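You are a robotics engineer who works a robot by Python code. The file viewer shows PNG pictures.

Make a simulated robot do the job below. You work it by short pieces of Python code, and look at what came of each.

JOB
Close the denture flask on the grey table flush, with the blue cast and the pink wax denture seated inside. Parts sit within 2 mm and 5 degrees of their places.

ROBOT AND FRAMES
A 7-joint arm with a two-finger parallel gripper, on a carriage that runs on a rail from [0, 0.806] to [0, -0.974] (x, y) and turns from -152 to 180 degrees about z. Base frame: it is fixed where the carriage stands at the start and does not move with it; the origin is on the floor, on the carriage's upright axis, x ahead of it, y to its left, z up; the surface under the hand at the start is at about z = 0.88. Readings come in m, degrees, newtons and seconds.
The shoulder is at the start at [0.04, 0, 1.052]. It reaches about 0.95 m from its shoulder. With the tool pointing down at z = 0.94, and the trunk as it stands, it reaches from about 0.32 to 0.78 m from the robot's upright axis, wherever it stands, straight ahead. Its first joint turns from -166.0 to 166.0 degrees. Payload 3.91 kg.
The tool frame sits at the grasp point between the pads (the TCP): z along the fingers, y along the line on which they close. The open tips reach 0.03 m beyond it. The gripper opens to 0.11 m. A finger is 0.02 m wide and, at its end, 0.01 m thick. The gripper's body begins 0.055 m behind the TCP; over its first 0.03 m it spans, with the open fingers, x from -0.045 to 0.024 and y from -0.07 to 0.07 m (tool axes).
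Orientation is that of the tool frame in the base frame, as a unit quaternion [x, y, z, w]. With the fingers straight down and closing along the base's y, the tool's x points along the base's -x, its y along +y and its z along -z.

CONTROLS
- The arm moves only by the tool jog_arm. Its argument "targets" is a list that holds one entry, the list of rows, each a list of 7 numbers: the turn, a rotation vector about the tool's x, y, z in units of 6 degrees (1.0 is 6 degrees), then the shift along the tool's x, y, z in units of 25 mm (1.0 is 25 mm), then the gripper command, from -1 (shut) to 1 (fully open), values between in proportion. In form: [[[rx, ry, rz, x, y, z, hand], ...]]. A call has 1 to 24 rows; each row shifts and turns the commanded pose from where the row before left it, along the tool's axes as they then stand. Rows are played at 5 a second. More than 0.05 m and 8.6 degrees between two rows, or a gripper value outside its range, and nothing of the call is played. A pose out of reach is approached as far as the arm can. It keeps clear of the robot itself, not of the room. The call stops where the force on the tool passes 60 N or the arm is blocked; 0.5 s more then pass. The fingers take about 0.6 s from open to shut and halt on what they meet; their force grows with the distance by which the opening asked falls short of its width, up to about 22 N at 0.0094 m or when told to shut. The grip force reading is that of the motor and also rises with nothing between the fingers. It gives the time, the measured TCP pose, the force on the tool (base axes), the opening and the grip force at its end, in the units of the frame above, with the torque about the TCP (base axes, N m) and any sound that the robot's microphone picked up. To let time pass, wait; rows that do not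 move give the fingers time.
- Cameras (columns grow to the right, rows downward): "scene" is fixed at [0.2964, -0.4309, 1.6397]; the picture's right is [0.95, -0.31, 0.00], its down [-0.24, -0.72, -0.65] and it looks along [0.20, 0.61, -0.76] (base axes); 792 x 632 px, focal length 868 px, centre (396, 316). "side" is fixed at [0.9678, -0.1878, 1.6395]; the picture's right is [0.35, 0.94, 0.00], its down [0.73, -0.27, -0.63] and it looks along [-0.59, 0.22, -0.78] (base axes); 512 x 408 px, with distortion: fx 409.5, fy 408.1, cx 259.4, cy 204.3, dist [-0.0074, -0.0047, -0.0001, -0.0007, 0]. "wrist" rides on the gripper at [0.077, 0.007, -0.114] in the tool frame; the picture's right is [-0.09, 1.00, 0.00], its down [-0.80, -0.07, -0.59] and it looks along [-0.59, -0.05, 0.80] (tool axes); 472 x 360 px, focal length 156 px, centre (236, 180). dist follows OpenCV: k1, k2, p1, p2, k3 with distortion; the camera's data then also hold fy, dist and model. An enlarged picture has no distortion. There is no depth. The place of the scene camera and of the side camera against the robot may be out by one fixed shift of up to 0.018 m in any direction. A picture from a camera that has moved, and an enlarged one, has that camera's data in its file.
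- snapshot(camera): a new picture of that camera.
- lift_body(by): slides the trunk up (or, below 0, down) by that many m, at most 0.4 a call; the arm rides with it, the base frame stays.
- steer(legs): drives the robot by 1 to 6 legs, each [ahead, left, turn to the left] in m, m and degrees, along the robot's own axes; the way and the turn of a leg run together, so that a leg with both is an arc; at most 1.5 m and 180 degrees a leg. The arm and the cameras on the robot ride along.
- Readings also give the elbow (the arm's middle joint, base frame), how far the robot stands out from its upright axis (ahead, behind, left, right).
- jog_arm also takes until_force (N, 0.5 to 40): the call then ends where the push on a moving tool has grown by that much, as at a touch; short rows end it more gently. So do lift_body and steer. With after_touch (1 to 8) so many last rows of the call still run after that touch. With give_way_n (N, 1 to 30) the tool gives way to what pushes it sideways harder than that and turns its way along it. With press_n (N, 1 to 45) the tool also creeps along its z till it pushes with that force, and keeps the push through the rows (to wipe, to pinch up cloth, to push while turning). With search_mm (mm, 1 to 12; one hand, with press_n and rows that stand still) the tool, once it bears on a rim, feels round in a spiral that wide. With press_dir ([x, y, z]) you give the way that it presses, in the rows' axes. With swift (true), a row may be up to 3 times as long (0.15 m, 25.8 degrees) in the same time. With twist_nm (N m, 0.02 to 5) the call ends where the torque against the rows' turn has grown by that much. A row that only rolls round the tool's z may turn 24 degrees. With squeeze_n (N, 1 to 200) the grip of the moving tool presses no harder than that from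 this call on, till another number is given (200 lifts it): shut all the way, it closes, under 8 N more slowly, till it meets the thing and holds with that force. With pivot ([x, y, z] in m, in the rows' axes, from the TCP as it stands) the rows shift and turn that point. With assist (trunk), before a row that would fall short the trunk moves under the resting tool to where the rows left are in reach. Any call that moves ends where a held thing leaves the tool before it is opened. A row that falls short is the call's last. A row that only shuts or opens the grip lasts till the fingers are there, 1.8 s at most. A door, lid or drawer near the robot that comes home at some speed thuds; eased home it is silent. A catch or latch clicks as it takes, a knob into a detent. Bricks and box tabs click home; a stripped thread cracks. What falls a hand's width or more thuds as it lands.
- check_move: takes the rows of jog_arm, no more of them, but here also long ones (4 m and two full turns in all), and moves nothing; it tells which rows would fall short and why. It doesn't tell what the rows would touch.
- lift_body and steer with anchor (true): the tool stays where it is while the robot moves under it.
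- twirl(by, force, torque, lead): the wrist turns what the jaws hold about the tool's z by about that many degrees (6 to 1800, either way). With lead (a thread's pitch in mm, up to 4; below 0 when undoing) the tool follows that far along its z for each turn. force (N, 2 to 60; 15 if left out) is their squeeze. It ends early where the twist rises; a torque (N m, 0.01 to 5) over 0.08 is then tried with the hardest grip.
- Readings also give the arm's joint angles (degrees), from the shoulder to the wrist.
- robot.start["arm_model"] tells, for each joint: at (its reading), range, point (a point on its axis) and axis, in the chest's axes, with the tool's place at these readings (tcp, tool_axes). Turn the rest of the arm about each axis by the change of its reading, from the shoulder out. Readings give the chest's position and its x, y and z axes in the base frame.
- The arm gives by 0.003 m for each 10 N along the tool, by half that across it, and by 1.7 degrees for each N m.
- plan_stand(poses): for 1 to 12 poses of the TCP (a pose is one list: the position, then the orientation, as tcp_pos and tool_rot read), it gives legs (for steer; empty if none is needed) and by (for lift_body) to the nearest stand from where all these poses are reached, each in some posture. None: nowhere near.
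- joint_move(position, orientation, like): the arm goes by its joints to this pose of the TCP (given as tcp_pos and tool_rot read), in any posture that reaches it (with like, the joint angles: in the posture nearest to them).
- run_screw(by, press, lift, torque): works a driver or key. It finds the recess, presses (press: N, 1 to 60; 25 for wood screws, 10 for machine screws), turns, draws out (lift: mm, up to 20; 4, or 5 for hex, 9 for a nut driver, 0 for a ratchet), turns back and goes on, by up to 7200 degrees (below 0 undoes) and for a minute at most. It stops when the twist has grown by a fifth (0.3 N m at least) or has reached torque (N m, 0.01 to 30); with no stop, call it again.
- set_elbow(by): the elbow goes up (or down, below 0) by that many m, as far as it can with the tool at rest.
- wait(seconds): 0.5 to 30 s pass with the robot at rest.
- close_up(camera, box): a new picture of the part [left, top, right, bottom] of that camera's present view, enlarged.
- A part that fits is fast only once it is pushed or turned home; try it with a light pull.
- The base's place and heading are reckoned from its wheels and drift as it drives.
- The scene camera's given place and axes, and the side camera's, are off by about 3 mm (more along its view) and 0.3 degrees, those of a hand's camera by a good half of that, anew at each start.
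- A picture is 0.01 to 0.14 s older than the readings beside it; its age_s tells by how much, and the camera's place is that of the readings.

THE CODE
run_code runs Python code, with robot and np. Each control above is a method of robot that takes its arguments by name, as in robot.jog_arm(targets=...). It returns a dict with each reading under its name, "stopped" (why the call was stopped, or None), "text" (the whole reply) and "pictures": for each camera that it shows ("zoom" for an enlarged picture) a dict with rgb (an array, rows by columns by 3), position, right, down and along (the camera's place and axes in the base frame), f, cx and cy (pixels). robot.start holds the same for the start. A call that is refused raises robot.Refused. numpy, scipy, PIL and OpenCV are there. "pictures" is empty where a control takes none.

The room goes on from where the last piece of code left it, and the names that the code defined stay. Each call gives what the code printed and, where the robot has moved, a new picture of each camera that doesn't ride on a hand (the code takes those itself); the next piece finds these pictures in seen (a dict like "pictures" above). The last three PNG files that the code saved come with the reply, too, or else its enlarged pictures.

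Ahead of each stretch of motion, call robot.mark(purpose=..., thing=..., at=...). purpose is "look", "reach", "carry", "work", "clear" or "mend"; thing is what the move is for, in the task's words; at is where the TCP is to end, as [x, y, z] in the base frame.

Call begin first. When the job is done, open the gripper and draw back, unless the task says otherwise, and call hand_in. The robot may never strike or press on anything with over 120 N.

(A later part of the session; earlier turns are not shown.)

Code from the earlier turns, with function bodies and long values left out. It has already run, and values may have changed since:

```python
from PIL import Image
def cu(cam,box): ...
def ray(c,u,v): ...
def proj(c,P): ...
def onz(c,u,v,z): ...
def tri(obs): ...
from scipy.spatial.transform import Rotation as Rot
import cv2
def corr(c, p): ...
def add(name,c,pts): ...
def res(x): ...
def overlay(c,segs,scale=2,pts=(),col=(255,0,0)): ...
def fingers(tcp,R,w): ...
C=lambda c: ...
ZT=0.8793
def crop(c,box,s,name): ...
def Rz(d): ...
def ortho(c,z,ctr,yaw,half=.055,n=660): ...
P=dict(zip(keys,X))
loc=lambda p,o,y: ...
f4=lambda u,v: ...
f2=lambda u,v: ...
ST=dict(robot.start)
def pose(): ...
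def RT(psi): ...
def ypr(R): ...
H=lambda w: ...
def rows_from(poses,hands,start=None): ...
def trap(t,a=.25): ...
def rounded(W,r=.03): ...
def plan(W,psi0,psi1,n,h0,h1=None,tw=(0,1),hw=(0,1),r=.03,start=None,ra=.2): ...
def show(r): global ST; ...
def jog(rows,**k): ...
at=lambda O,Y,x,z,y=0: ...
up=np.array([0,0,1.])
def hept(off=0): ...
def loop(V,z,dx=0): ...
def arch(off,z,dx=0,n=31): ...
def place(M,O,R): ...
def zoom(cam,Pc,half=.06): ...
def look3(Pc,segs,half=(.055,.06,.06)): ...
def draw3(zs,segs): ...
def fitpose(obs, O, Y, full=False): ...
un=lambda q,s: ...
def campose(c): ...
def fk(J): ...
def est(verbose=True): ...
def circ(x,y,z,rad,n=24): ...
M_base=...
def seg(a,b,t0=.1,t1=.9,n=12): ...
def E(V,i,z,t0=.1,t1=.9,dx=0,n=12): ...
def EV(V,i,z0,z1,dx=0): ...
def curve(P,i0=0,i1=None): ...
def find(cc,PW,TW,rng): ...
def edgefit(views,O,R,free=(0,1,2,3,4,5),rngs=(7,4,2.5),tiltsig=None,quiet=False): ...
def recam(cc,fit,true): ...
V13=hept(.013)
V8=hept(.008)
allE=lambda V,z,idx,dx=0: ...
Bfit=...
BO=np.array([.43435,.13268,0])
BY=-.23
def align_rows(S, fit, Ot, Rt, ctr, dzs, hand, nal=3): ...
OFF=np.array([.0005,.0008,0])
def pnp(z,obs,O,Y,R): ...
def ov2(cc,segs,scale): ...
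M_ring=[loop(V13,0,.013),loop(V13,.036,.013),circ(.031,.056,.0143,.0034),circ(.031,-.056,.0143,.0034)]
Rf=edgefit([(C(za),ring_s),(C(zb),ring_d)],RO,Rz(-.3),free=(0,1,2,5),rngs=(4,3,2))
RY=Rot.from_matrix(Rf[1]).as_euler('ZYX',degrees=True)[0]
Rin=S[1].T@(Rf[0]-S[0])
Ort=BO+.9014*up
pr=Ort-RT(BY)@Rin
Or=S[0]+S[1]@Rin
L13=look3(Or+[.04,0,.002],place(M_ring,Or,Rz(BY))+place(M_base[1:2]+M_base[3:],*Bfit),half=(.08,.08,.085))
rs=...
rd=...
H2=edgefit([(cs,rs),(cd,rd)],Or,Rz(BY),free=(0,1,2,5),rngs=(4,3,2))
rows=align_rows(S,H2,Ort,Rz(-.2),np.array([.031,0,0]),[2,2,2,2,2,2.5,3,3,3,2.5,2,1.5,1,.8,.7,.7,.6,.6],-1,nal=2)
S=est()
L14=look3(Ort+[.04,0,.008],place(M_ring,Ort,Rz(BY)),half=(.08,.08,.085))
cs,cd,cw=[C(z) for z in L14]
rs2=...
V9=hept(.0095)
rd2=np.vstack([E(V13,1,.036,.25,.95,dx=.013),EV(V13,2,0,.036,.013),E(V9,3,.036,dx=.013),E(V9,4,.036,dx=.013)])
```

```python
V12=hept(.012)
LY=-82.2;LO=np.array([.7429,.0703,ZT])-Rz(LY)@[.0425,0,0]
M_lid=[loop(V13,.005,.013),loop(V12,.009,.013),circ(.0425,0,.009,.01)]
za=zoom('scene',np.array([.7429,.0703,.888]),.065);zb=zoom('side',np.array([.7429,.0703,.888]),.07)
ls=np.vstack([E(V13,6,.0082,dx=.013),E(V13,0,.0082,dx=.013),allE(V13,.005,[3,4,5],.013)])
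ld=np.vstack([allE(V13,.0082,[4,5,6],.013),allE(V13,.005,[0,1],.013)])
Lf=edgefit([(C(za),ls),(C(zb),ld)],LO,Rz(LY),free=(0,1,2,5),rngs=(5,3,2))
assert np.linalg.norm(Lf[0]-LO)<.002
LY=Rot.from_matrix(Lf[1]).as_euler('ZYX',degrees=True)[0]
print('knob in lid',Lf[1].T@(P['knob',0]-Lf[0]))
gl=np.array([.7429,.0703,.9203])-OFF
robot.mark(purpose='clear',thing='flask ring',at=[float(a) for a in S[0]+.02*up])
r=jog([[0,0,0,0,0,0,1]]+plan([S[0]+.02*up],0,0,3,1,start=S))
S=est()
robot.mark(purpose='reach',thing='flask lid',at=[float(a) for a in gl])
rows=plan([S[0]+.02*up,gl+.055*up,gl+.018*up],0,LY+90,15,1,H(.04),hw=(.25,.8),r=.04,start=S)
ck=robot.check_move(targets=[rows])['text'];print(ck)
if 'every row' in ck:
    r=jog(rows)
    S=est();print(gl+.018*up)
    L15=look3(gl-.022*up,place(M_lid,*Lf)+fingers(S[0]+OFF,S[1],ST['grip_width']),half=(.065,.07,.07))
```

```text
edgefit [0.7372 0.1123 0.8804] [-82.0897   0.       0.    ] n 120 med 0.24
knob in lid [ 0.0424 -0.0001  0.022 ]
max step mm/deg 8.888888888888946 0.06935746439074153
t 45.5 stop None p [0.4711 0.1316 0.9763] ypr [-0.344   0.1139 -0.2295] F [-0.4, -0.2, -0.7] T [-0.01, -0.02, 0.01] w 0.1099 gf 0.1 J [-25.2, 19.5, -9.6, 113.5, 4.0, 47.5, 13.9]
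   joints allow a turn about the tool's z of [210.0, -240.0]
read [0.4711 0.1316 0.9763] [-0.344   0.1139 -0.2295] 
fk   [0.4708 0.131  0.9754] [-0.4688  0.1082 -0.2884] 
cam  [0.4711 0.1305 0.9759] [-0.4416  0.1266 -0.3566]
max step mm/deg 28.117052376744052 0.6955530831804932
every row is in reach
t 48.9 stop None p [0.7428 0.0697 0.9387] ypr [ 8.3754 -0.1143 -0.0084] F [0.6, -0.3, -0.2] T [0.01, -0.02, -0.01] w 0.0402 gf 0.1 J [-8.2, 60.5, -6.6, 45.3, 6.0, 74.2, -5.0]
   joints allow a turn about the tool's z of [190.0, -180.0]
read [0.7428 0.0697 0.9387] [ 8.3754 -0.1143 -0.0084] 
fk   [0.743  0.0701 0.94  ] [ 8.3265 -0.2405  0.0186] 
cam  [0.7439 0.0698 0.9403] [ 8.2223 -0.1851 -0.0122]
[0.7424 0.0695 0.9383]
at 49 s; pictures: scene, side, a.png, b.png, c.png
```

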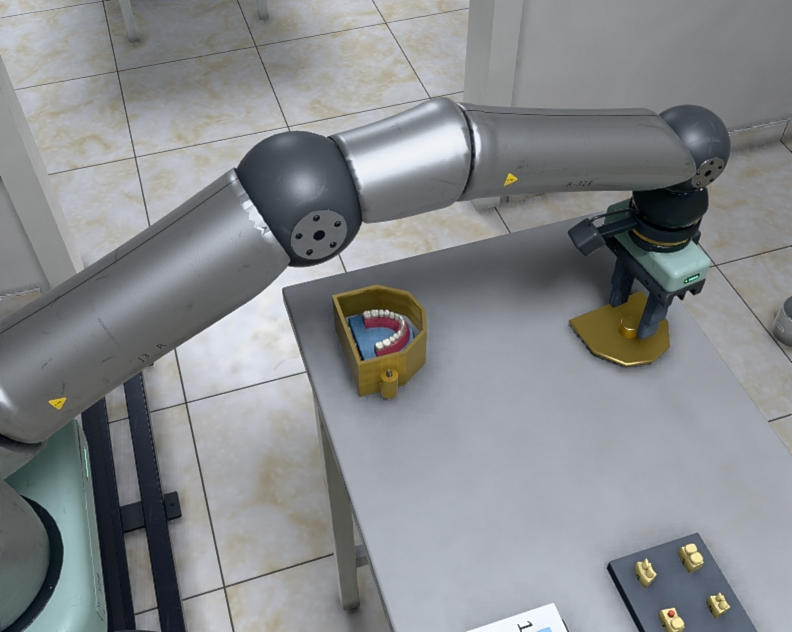

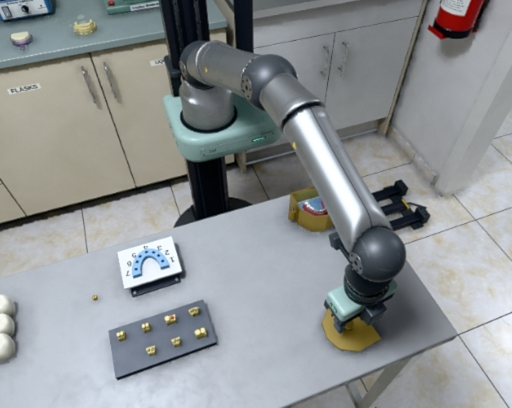

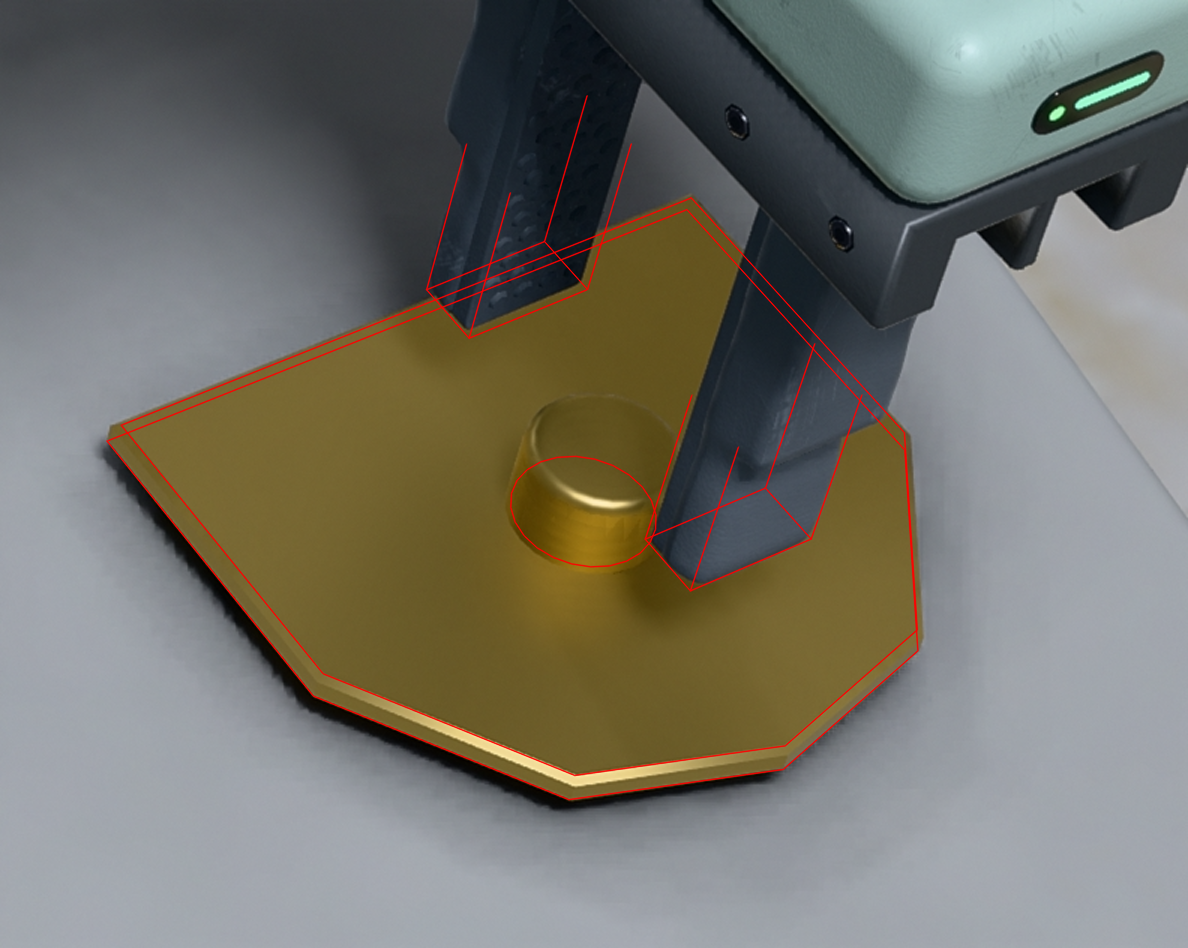

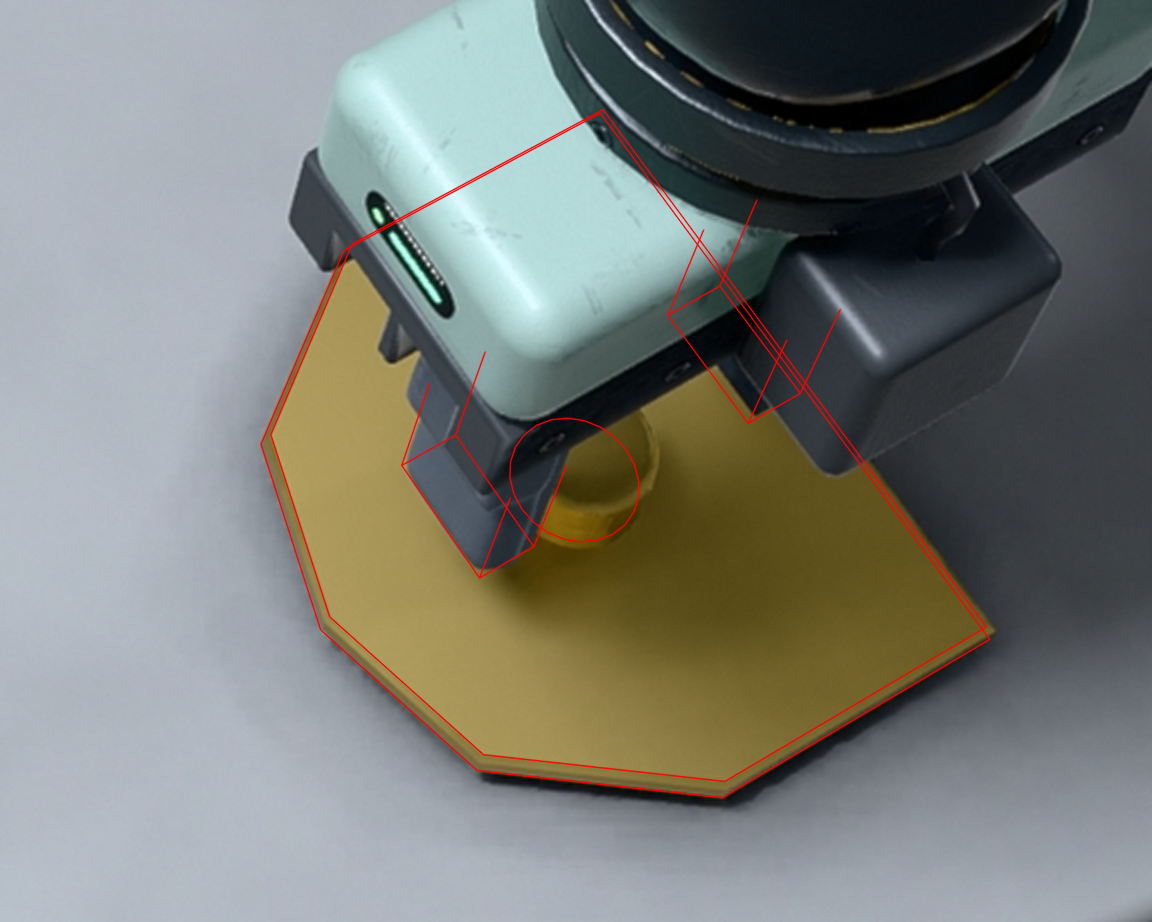

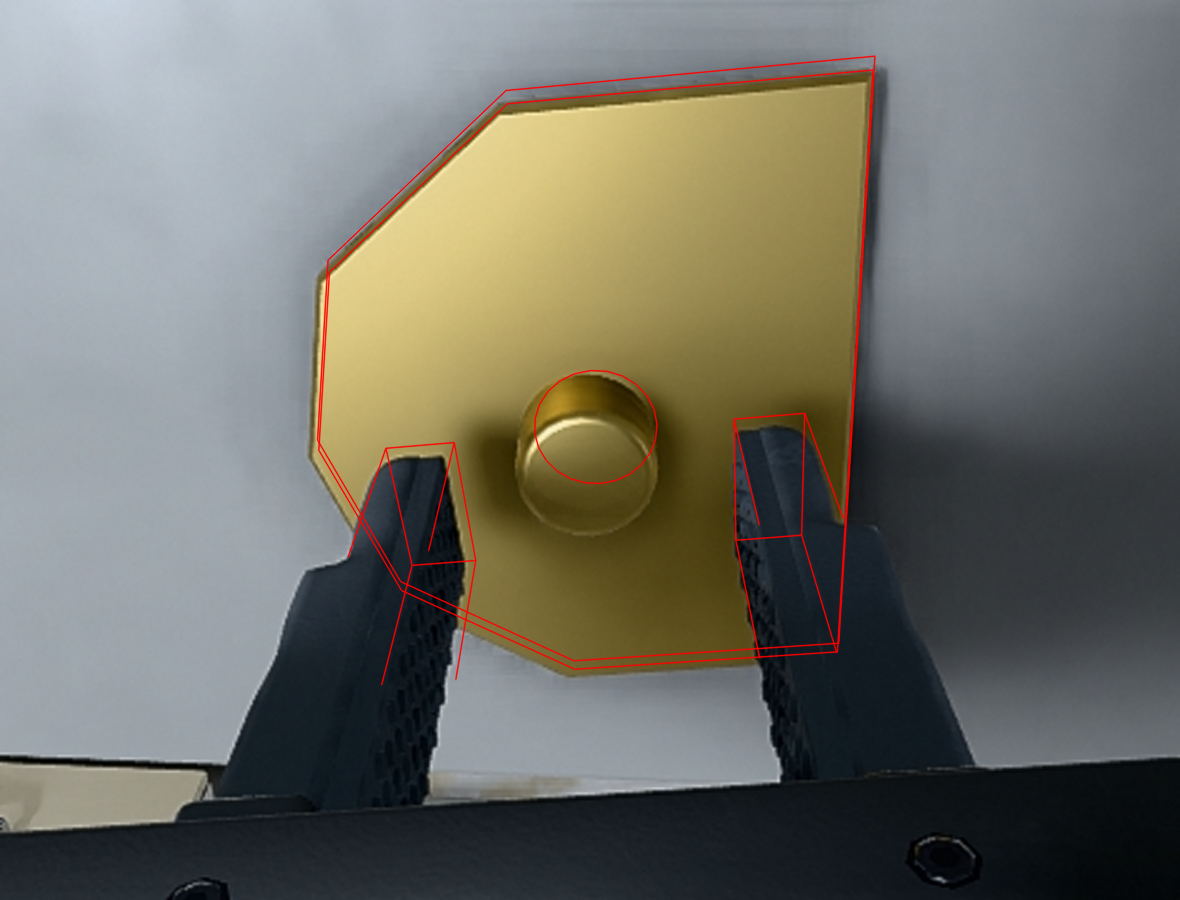

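```python
gl=np.array([.7429,.0701,.9206])-OFF
robot.mark(purpose='reach',thing='flask lid',at=[float(a) for a in gl])
r=jog(plan([gl],LY+90,LY+90,4,H(.04),H(.03),start=S)+[[0,0,0,0,0,0,-1]])
S=est();print(gl)
za=zoom('scene',Ort+[.04,0,.01],.075)
rs3=np.vstack([allE(V13,.036,[0,1,2,3,6],.013),EV(V13,0,0,.036,.013),EV(V13,4,0,.036,.013),EV(V13,6,0,.036,.013)])
H4=edgefit([(C(za),rs3)],Ort,Rz(BY),free=(0,1,5),rngs=(4,3,2))
Image.fromarray(za['rgb']).resize((1188,948),Image.BICUBIC).save('a.png')
zb=zoom('scene',gl-.03*up,.065)
Lg=edgefit([(C(zb),np.vstack([E(V13,6,.0082,.05,.45,dx=.013),allE(V13,.005,[2,3,4,5],.013)]))],*Lf,free=(0,1,5),rngs=(5,3,2))
Image.fromarray(overlay(zb,place(M_lid,*Lg)+fingers(S[0]+OFF,S[1],ST['grip_width']),1.5)).save('b.png')
```

```text
max step mm/deg 6.383175471753008 0.13975571445119825
t 50.5 stop None p [0.742  0.0701 0.921 ] ypr [ 8.0242 -0.1223  0.1062] F [-1.0, -0.8, 0.4] T [-0.12, -0.03, -0.06] w 0.0215 gf 22.0 J [-8.2, 61.3, -6.5, 47.1, 6.1, 71.8, -4.8]
   joints allow a turn about the tool's z of [190.0, -180.0]
read [0.742  0.0701 0.921 ] [ 8.0242 -0.1223  0.1062] 
fk   [0.7414 0.0696 0.919 ] [ 7.9638 -0.0511  0.094 ] 
cam  [0.7419 0.0688 0.9203] [ 7.9456 -0.1312 -0.0724]
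[0.7424 0.0693 0.9206]
edgefit [0.4343 0.1322 0.9014] [0.0225 0.     0.    ] n 78 med 0.26
edgefit [0.7372 0.1132 0.8804] [-82.3   0.    0. ] n 60 med 0.24
at 51 s; pictures: scene, side, a.png, b.png
```

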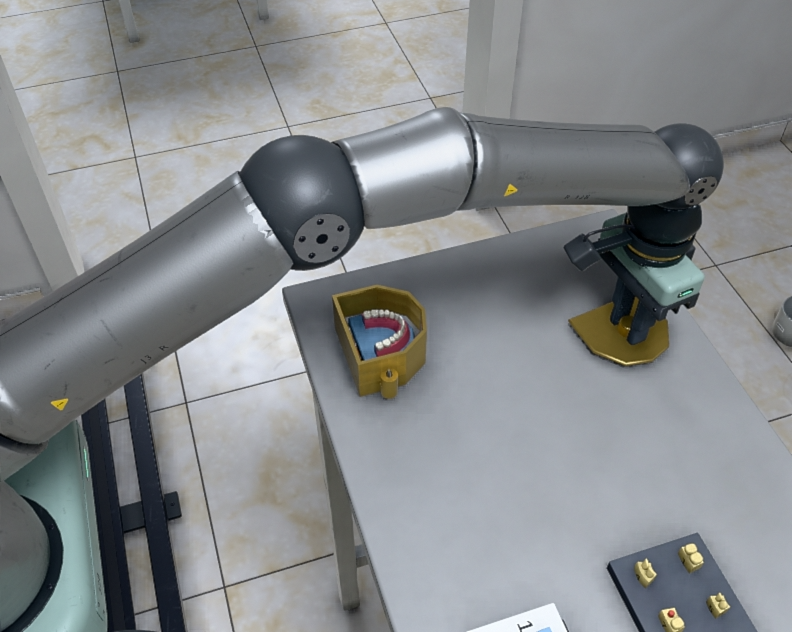

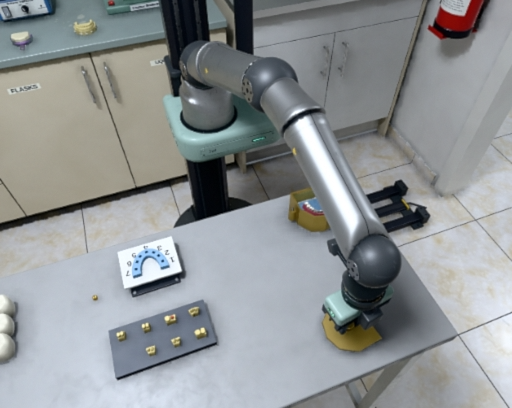

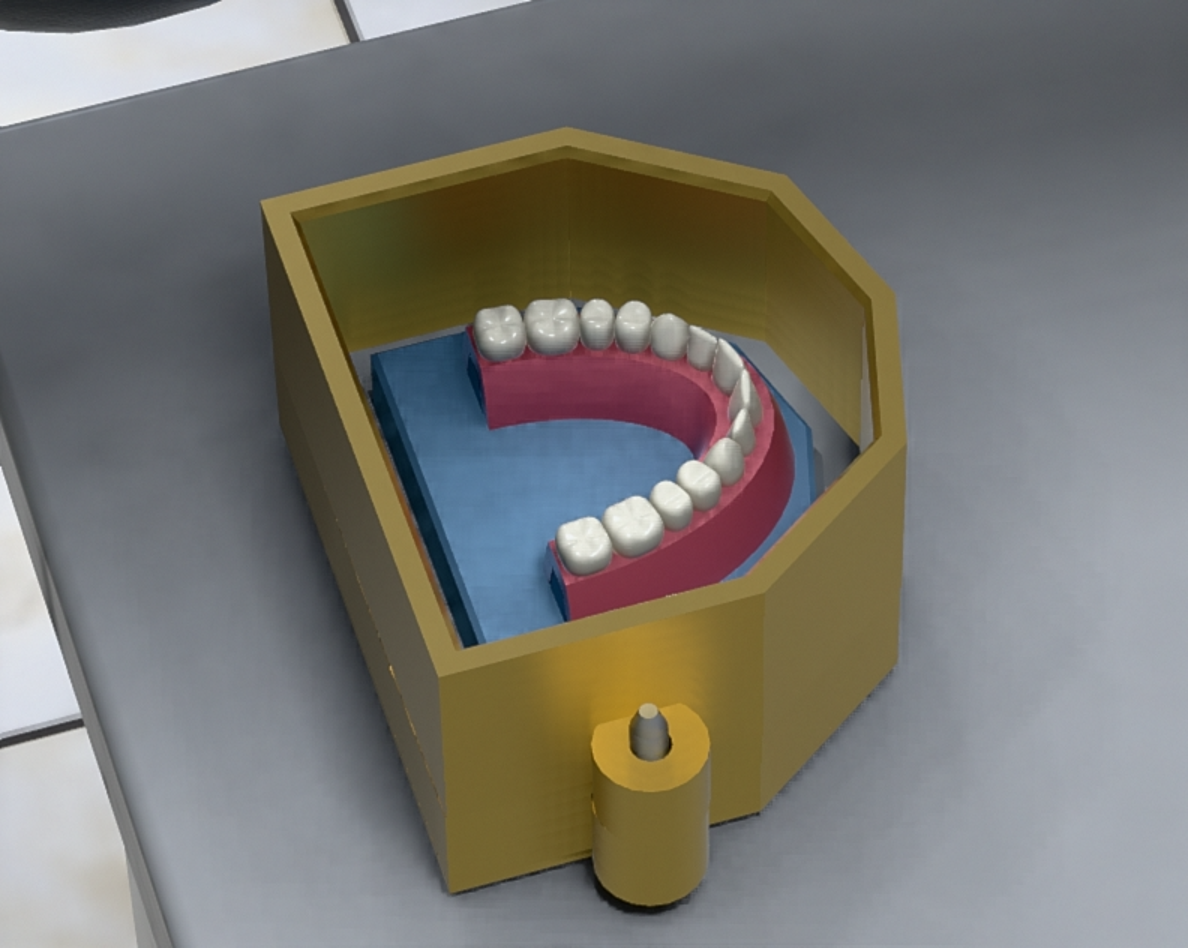

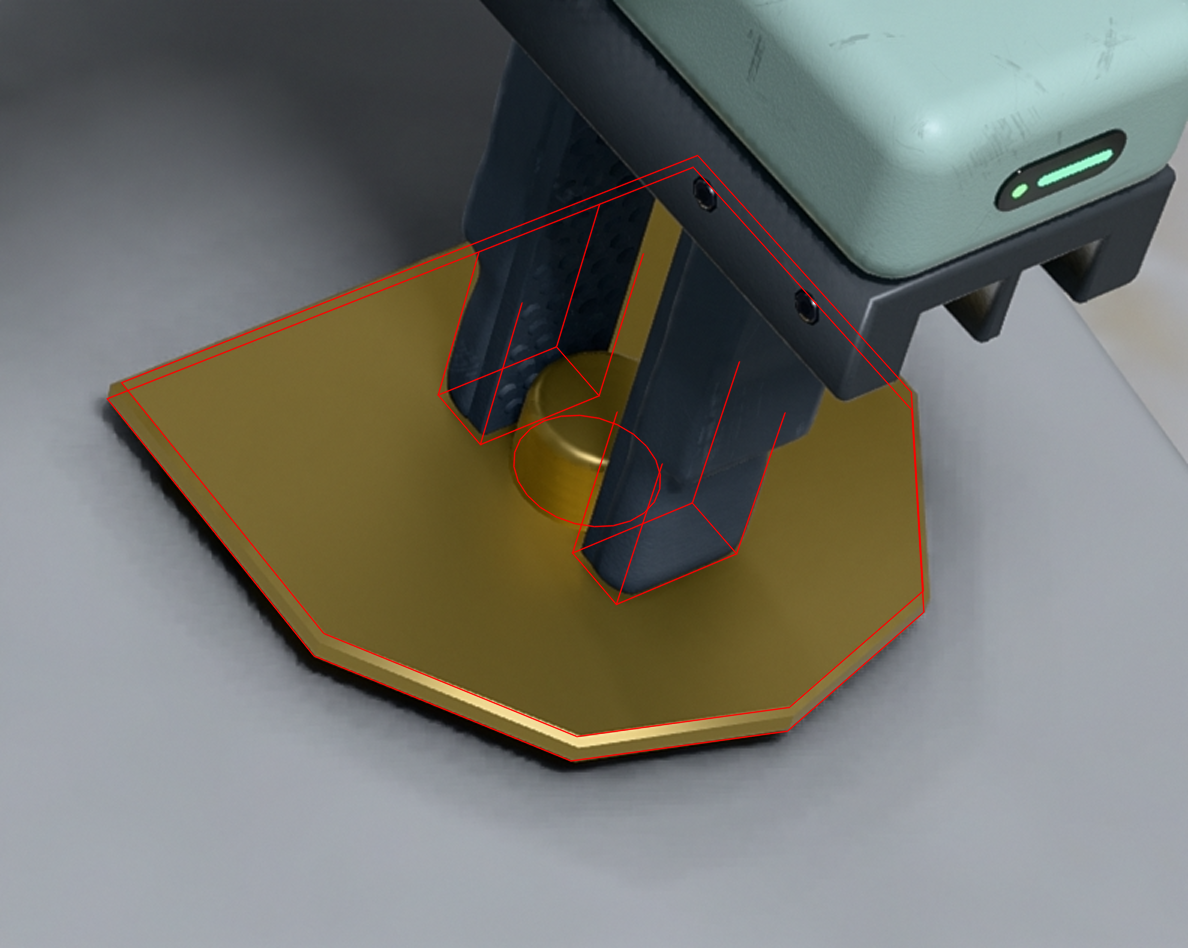

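```python
Lin=S[1].T@(Lg[0]-S[0]-OFF);print(Lin)
Olt=np.array([.4342,.1322,.9324]);LT=0.0
psi0=ypr(S[1])[0];psi1=psi0+(LT+82.25)
pl=Olt-RT(psi1)@Lin-OFF
robot.mark(purpose='carry',thing='flask lid',at=[float(a) for a in pl])
rows=plan([S[0]+.07*up+[-.008,0,0],pl+.04*up,pl+.014*up],psi0,psi1,22,-1,tw=(.1,.9),r=.045,start=S)
ck=robot.check_move(targets=[rows])['text'];print(ck)
if 'every row' in ck:
    r=jog(rows)
    S=est();print(pl+.014*up)
    Ol=S[0]+OFF+S[1]@Lin
    L16=look3(Ol+[.042,0,-.01],place(M_lid,Ol,Rz(LT))+place(M_ring[1:2],*H4),half=(.075,.075,.08))
```

```text
[-0.0009  0.0431  0.0394]
max step mm/deg 20.425653502108425 5.8416209976641085
every row is in reach
t 55.2 stop None p [0.477  0.1329 0.9865] ypr [90.      0.      0.1621] F [-0.3, -0.1, -3.5] T [0.02, -0.02, -0.03] w 0.0215 gf 22.4 J [-6.3, 19.6, 12.5, 111.7, -5.4, 49.4, -68.4]
   joints allow a turn about the tool's z of [300.0, -150.0]
read [0.477  0.1329 0.9865] [90.      0.      0.1621] 
fk   [0.4773 0.1324 0.985 ] [90.0321 -0.0152  0.1643] 
cam  [0.4763 0.1326 0.9859] [90.0348 -0.127   0.0393]
[0.4768 0.1307 0.9858]
at 55 s; pictures: scene, side, a.png, b.png, c.png
```

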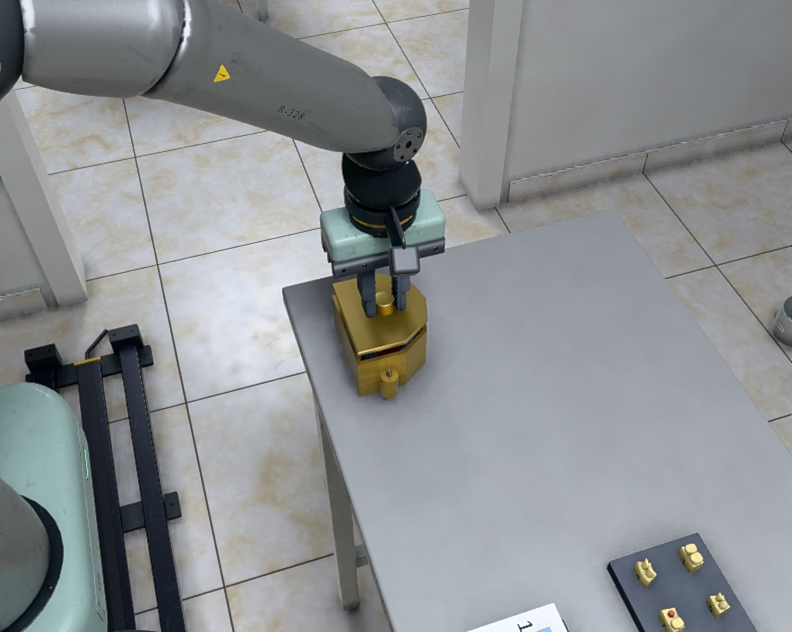

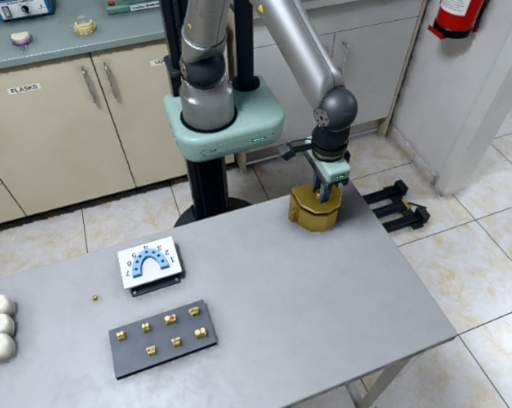

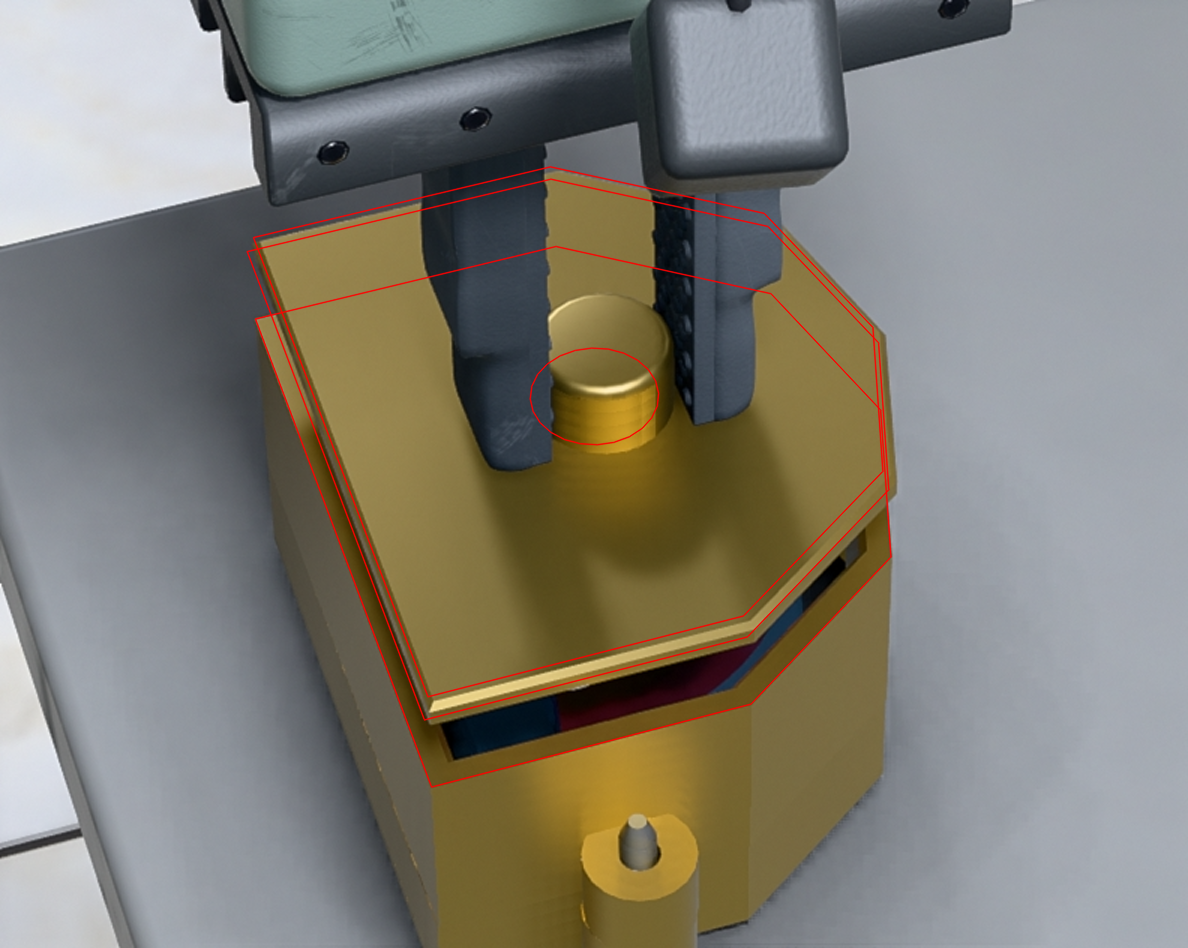

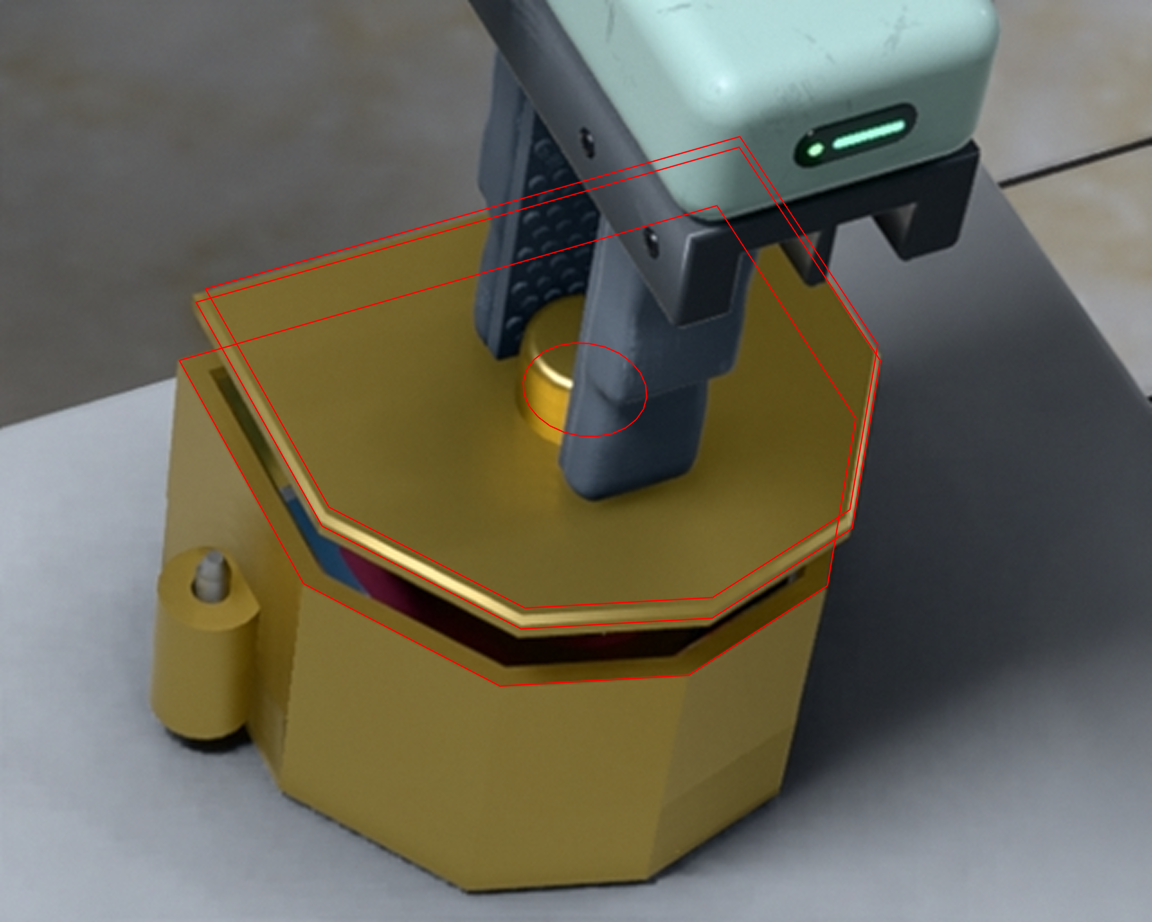

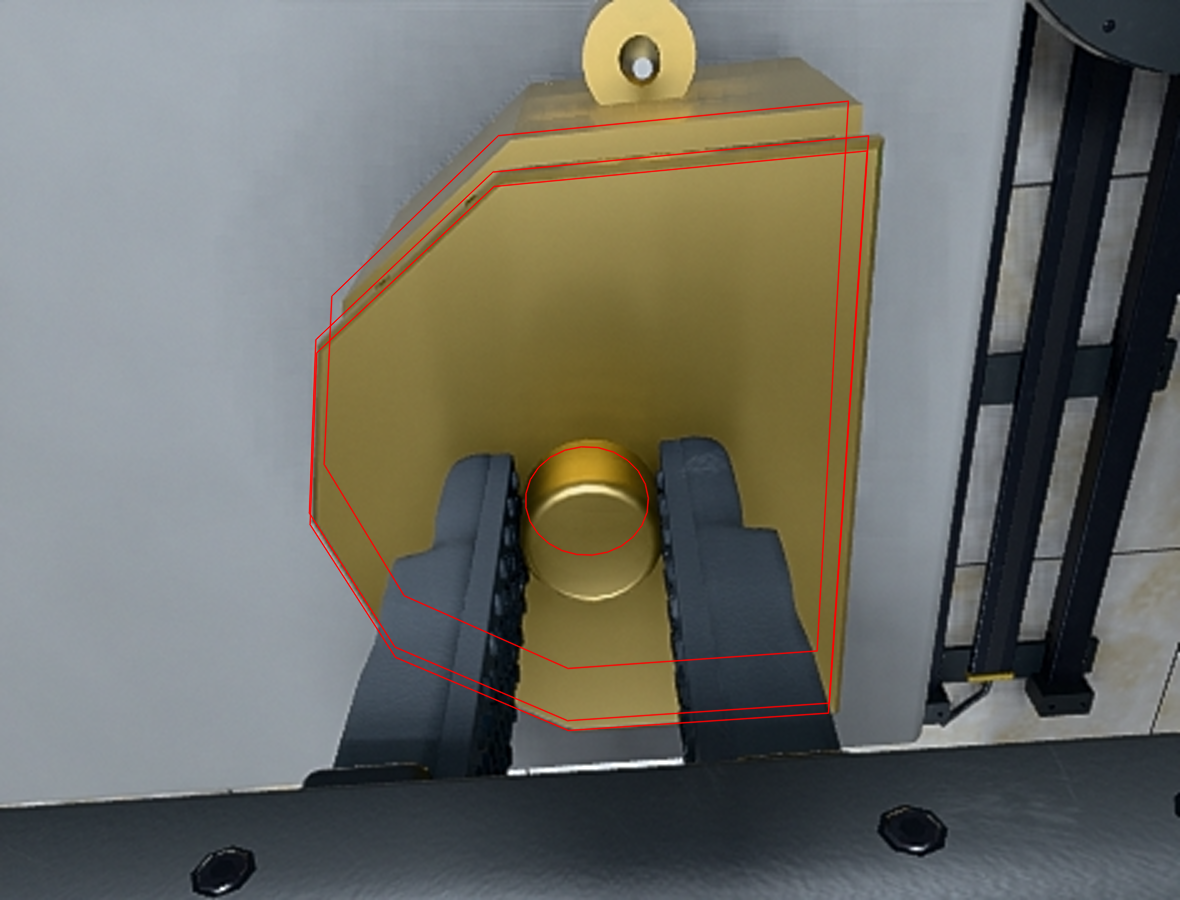

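```python
cs,cd,cw=[C(z) for z in L16]
for n,z,s in zip('abc',L16,(1.5,2.25,2.5)): Image.fromarray(cv2.resize(z['rgb'],None,fx=s,fy=s,interpolation=cv2.INTER_CUBIC)).save(n+'.png')
Vx=lambda V,i,z:(V[i][0]+.013,V[i][1],z)
obs=[(L16[0],Vx(V13,6,.005),un((429,725),1.5)),(L16[0],Vx(V13,5,.005),un((755,643),1.5)),(L16[0],Vx(V13,4,.005),un((896,494),1.5)),(L16[0],Vx(V13,3,.008),un((886,335),1.5)),(L16[0],Vx(V13,0,.008),un((253,245),1.5)),
(L16[1],Vx(V13,3,.005),un((519,637),2.25)),(L16[1],Vx(V13,6,.008),un((193,296),2.25))]
obs[5]=(L16[1],Vx(V13,4,.005),obs[5][2])
K0=fitpose(obs,Ol,LT,full=True)
ls=np.vstack([E(V13,0,.008,.05,.5,dx=.013),E(V13,1,.008,.05,.4,dx=.013),E(V13,2,.008,.3,.95,dx=.013),E(V13,3,.008,dx=.013),allE(V13,.005,[4,5,6],.013)])
ld=np.vstack([E(V13,6,.008,.05,.5,dx=.013),allE(V13,.005,[2,3,4,5],.013),E(V13,1,.008,dx=.013)])
K1=edgefit([(cs,ls),(cd,ld)],*K0,rngs=(2.5,2,1.5))
K2=edgefit([(cs,ls),(cd,ld)],K0[0],Rz(0),free=(0,1,2,5),rngs=(2.5,2,1.5))
rs4=np.vstack([EV(V13,0,0,.036,.013),EV(V13,4,0,.036,.013),EV(V13,6,0,.036,.013),allE(V13,.036,[4,5,6],.013)])
rd4=np.vstack([EV(V13,6,0,.036,.013),EV(V13,2,0,.036,.013),allE(V13,.036,[2,3,4,5],.013)])
H5=edgefit([(cs,rs4),(cd,rd4)],*H4,free=(0,1,2,5),rngs=(2.5,2,1.5))
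```

```text
fit [0.4352 0.1334 0.9455] [-0.0635 -0.125  -0.1834] res [ 1.4  0.  -0.6 -0.8 -0.3  0.4 -0.2  0.1  0.1 -0.1 -0.8 -0.4  0.3  0.5]
edgefit [0.4351 0.1335 0.9458] [-0.089   0.0709  0.1823] n 154 med 0.23
edgefit [0.4352 0.1336 0.9458] [-0.3753  0.      0.    ] n 155 med 0.25
edgefit [0.4342 0.1321 0.9012] [-0.0082  0.      0.    ] n 112 med 0.03
at 55 s; pictures: a.png, b.png, c.png
```

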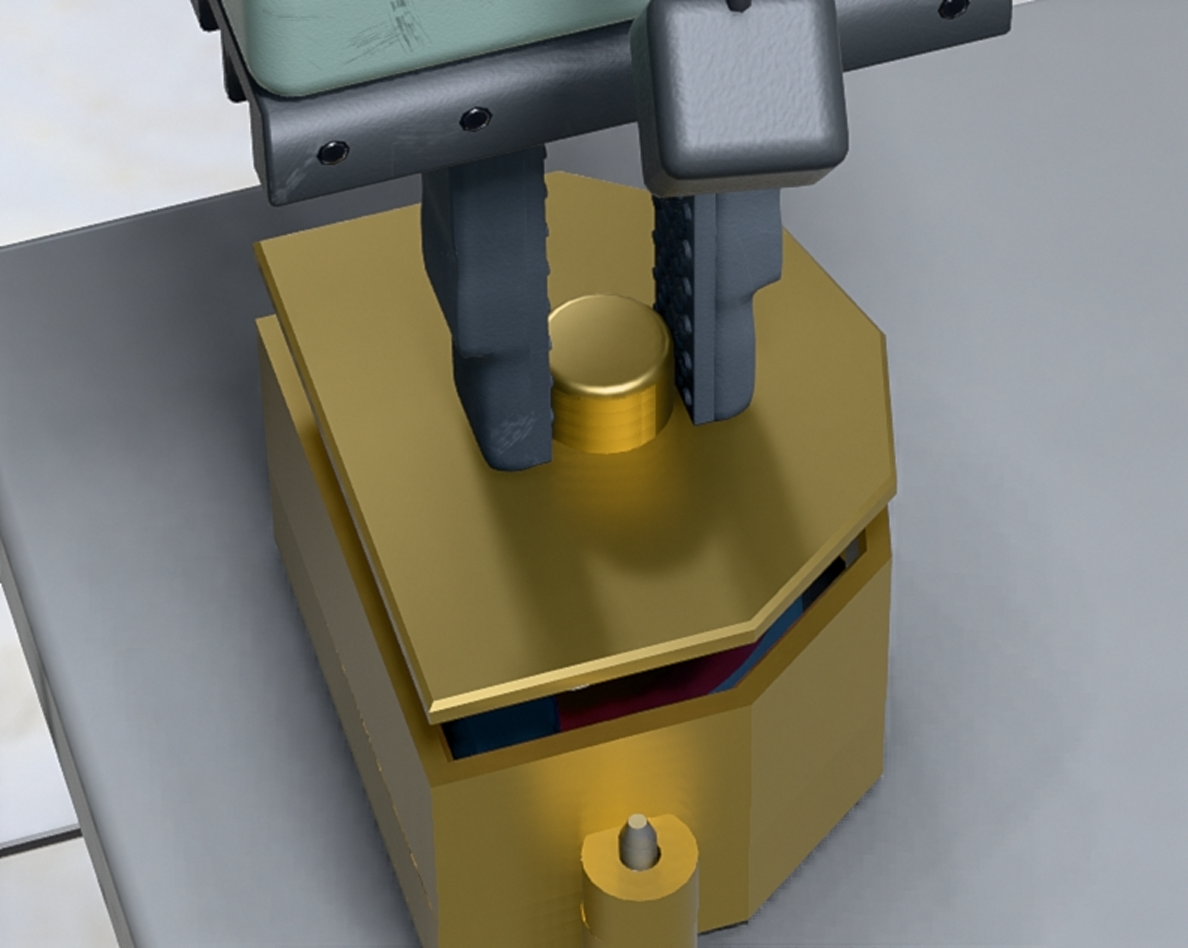

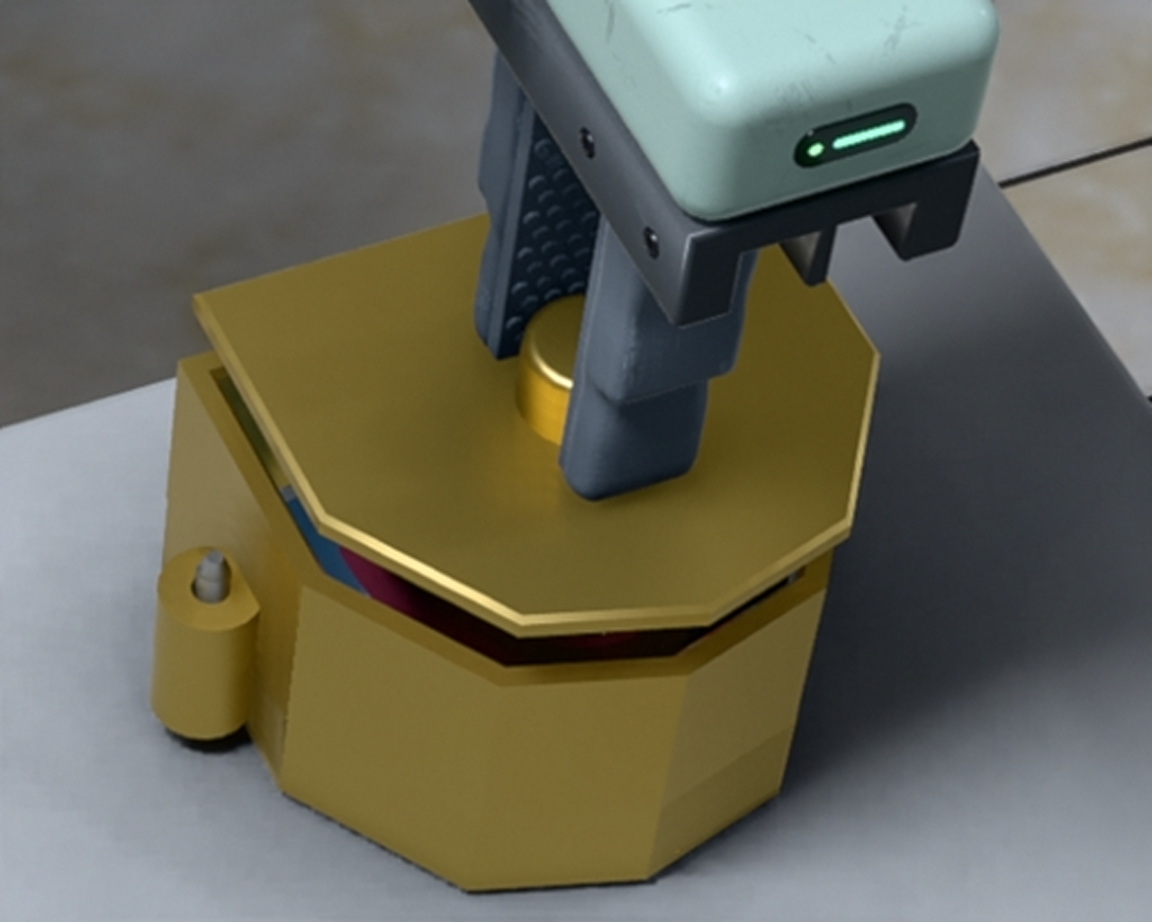

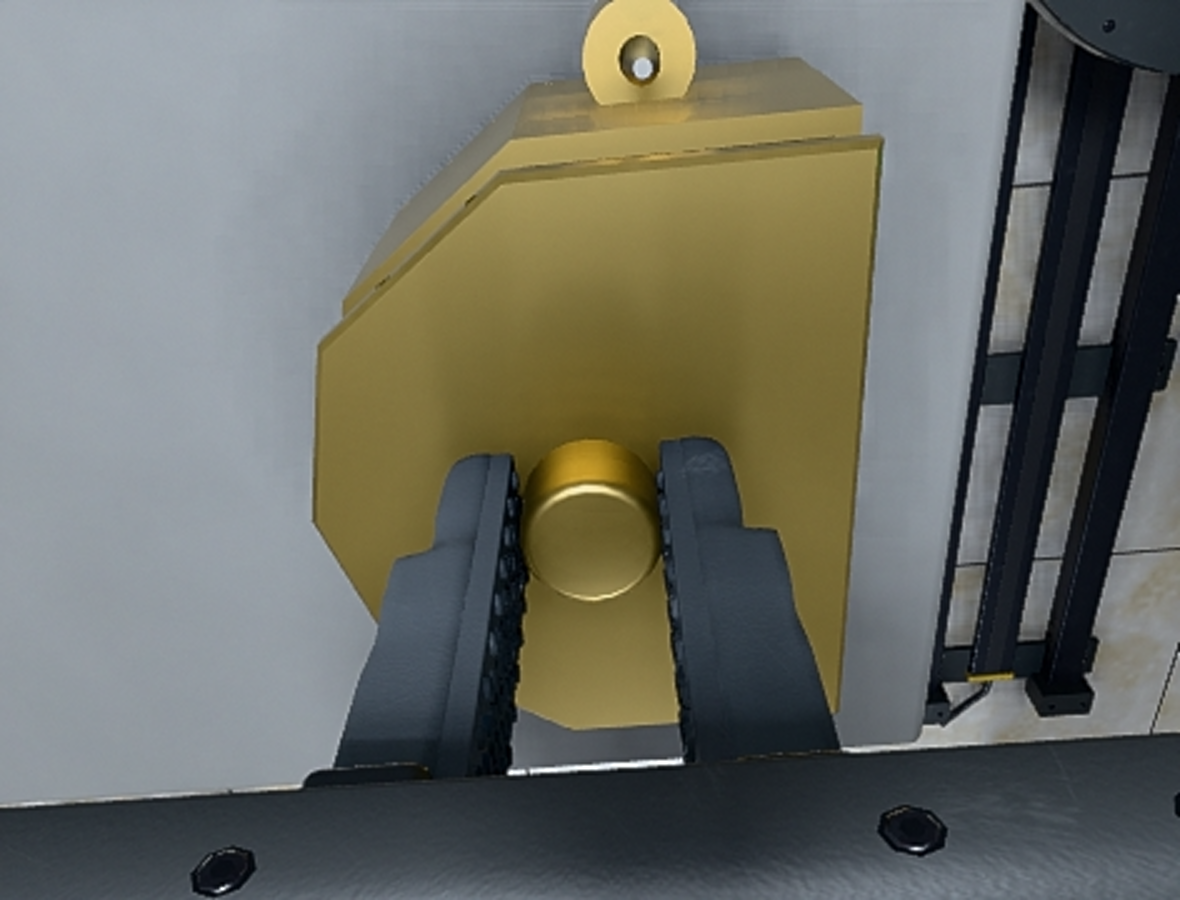

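```python
Olt=np.array([.4342,.1321,.9323])
rows=align_rows(S,(np.array([.43515,.1335,.9457]),Rz(-.15)),Olt,Rz(0),np.array([.0425,0,0]),[1.5,2,2,1.5,1.5,1.5,1.2,1,1,.8,.7,.7,.6,.6,.5,.5],-1,nal=3)
r=jog(rows,until_force=10)
S=est()
L17=look3(Olt+[.042,0,-.01],[],half=(.075,.075,.08))
cs,cd,cw=[C(z) for z in L17]
ls2=np.vstack([E(V13,0,.008,.05,.5,dx=.013),E(V13,1,.008,.05,.4,dx=.013),E(V13,2,.008,.3,.95,dx=.013),E(V13,3,.008,dx=.013)])
ld2=np.vstack([E(V13,6,.008,.05,.5,dx=.013),E(V13,1,.008,dx=.013)])
K3=edgefit([(cs,ls2),(cd,ld2)],Olt,Rz(0),free=(0,1,2,5),rngs=(4,2,1.5))
```

```text
corr mm [ -0.9499  -1.2887 -13.4   ] deg [0.   0.   0.15]
t 58.6 stop None p [0.4761 0.1318 0.9714] ypr [90.      0.      0.1621] F [-0.3, 0.0, 4.5] T [0.02, 0.04, 0.03] w 0.0215 gf 21.7 J [-8.3, 20.6, 9.9, 112.7, -4.6, 47.1, -69.2]
   joints allow a turn about the tool's z of [300.0, -150.0]
read [0.4761 0.1318 0.9714] [90.      0.      0.1621] 
fk   [0.4768 0.1306 0.9712] [89.9199 -0.0839  0.0631] 
cam  [0.4774 0.1314 0.9724] [90.0046 -0.0996 -0.0727]
edgefit [0.4344 0.1319 0.9324] [-0.1564  0.      0.    ] n 72 med 0.19
at 59 s; pictures: scene, side, a.png, b.png, c.png
```

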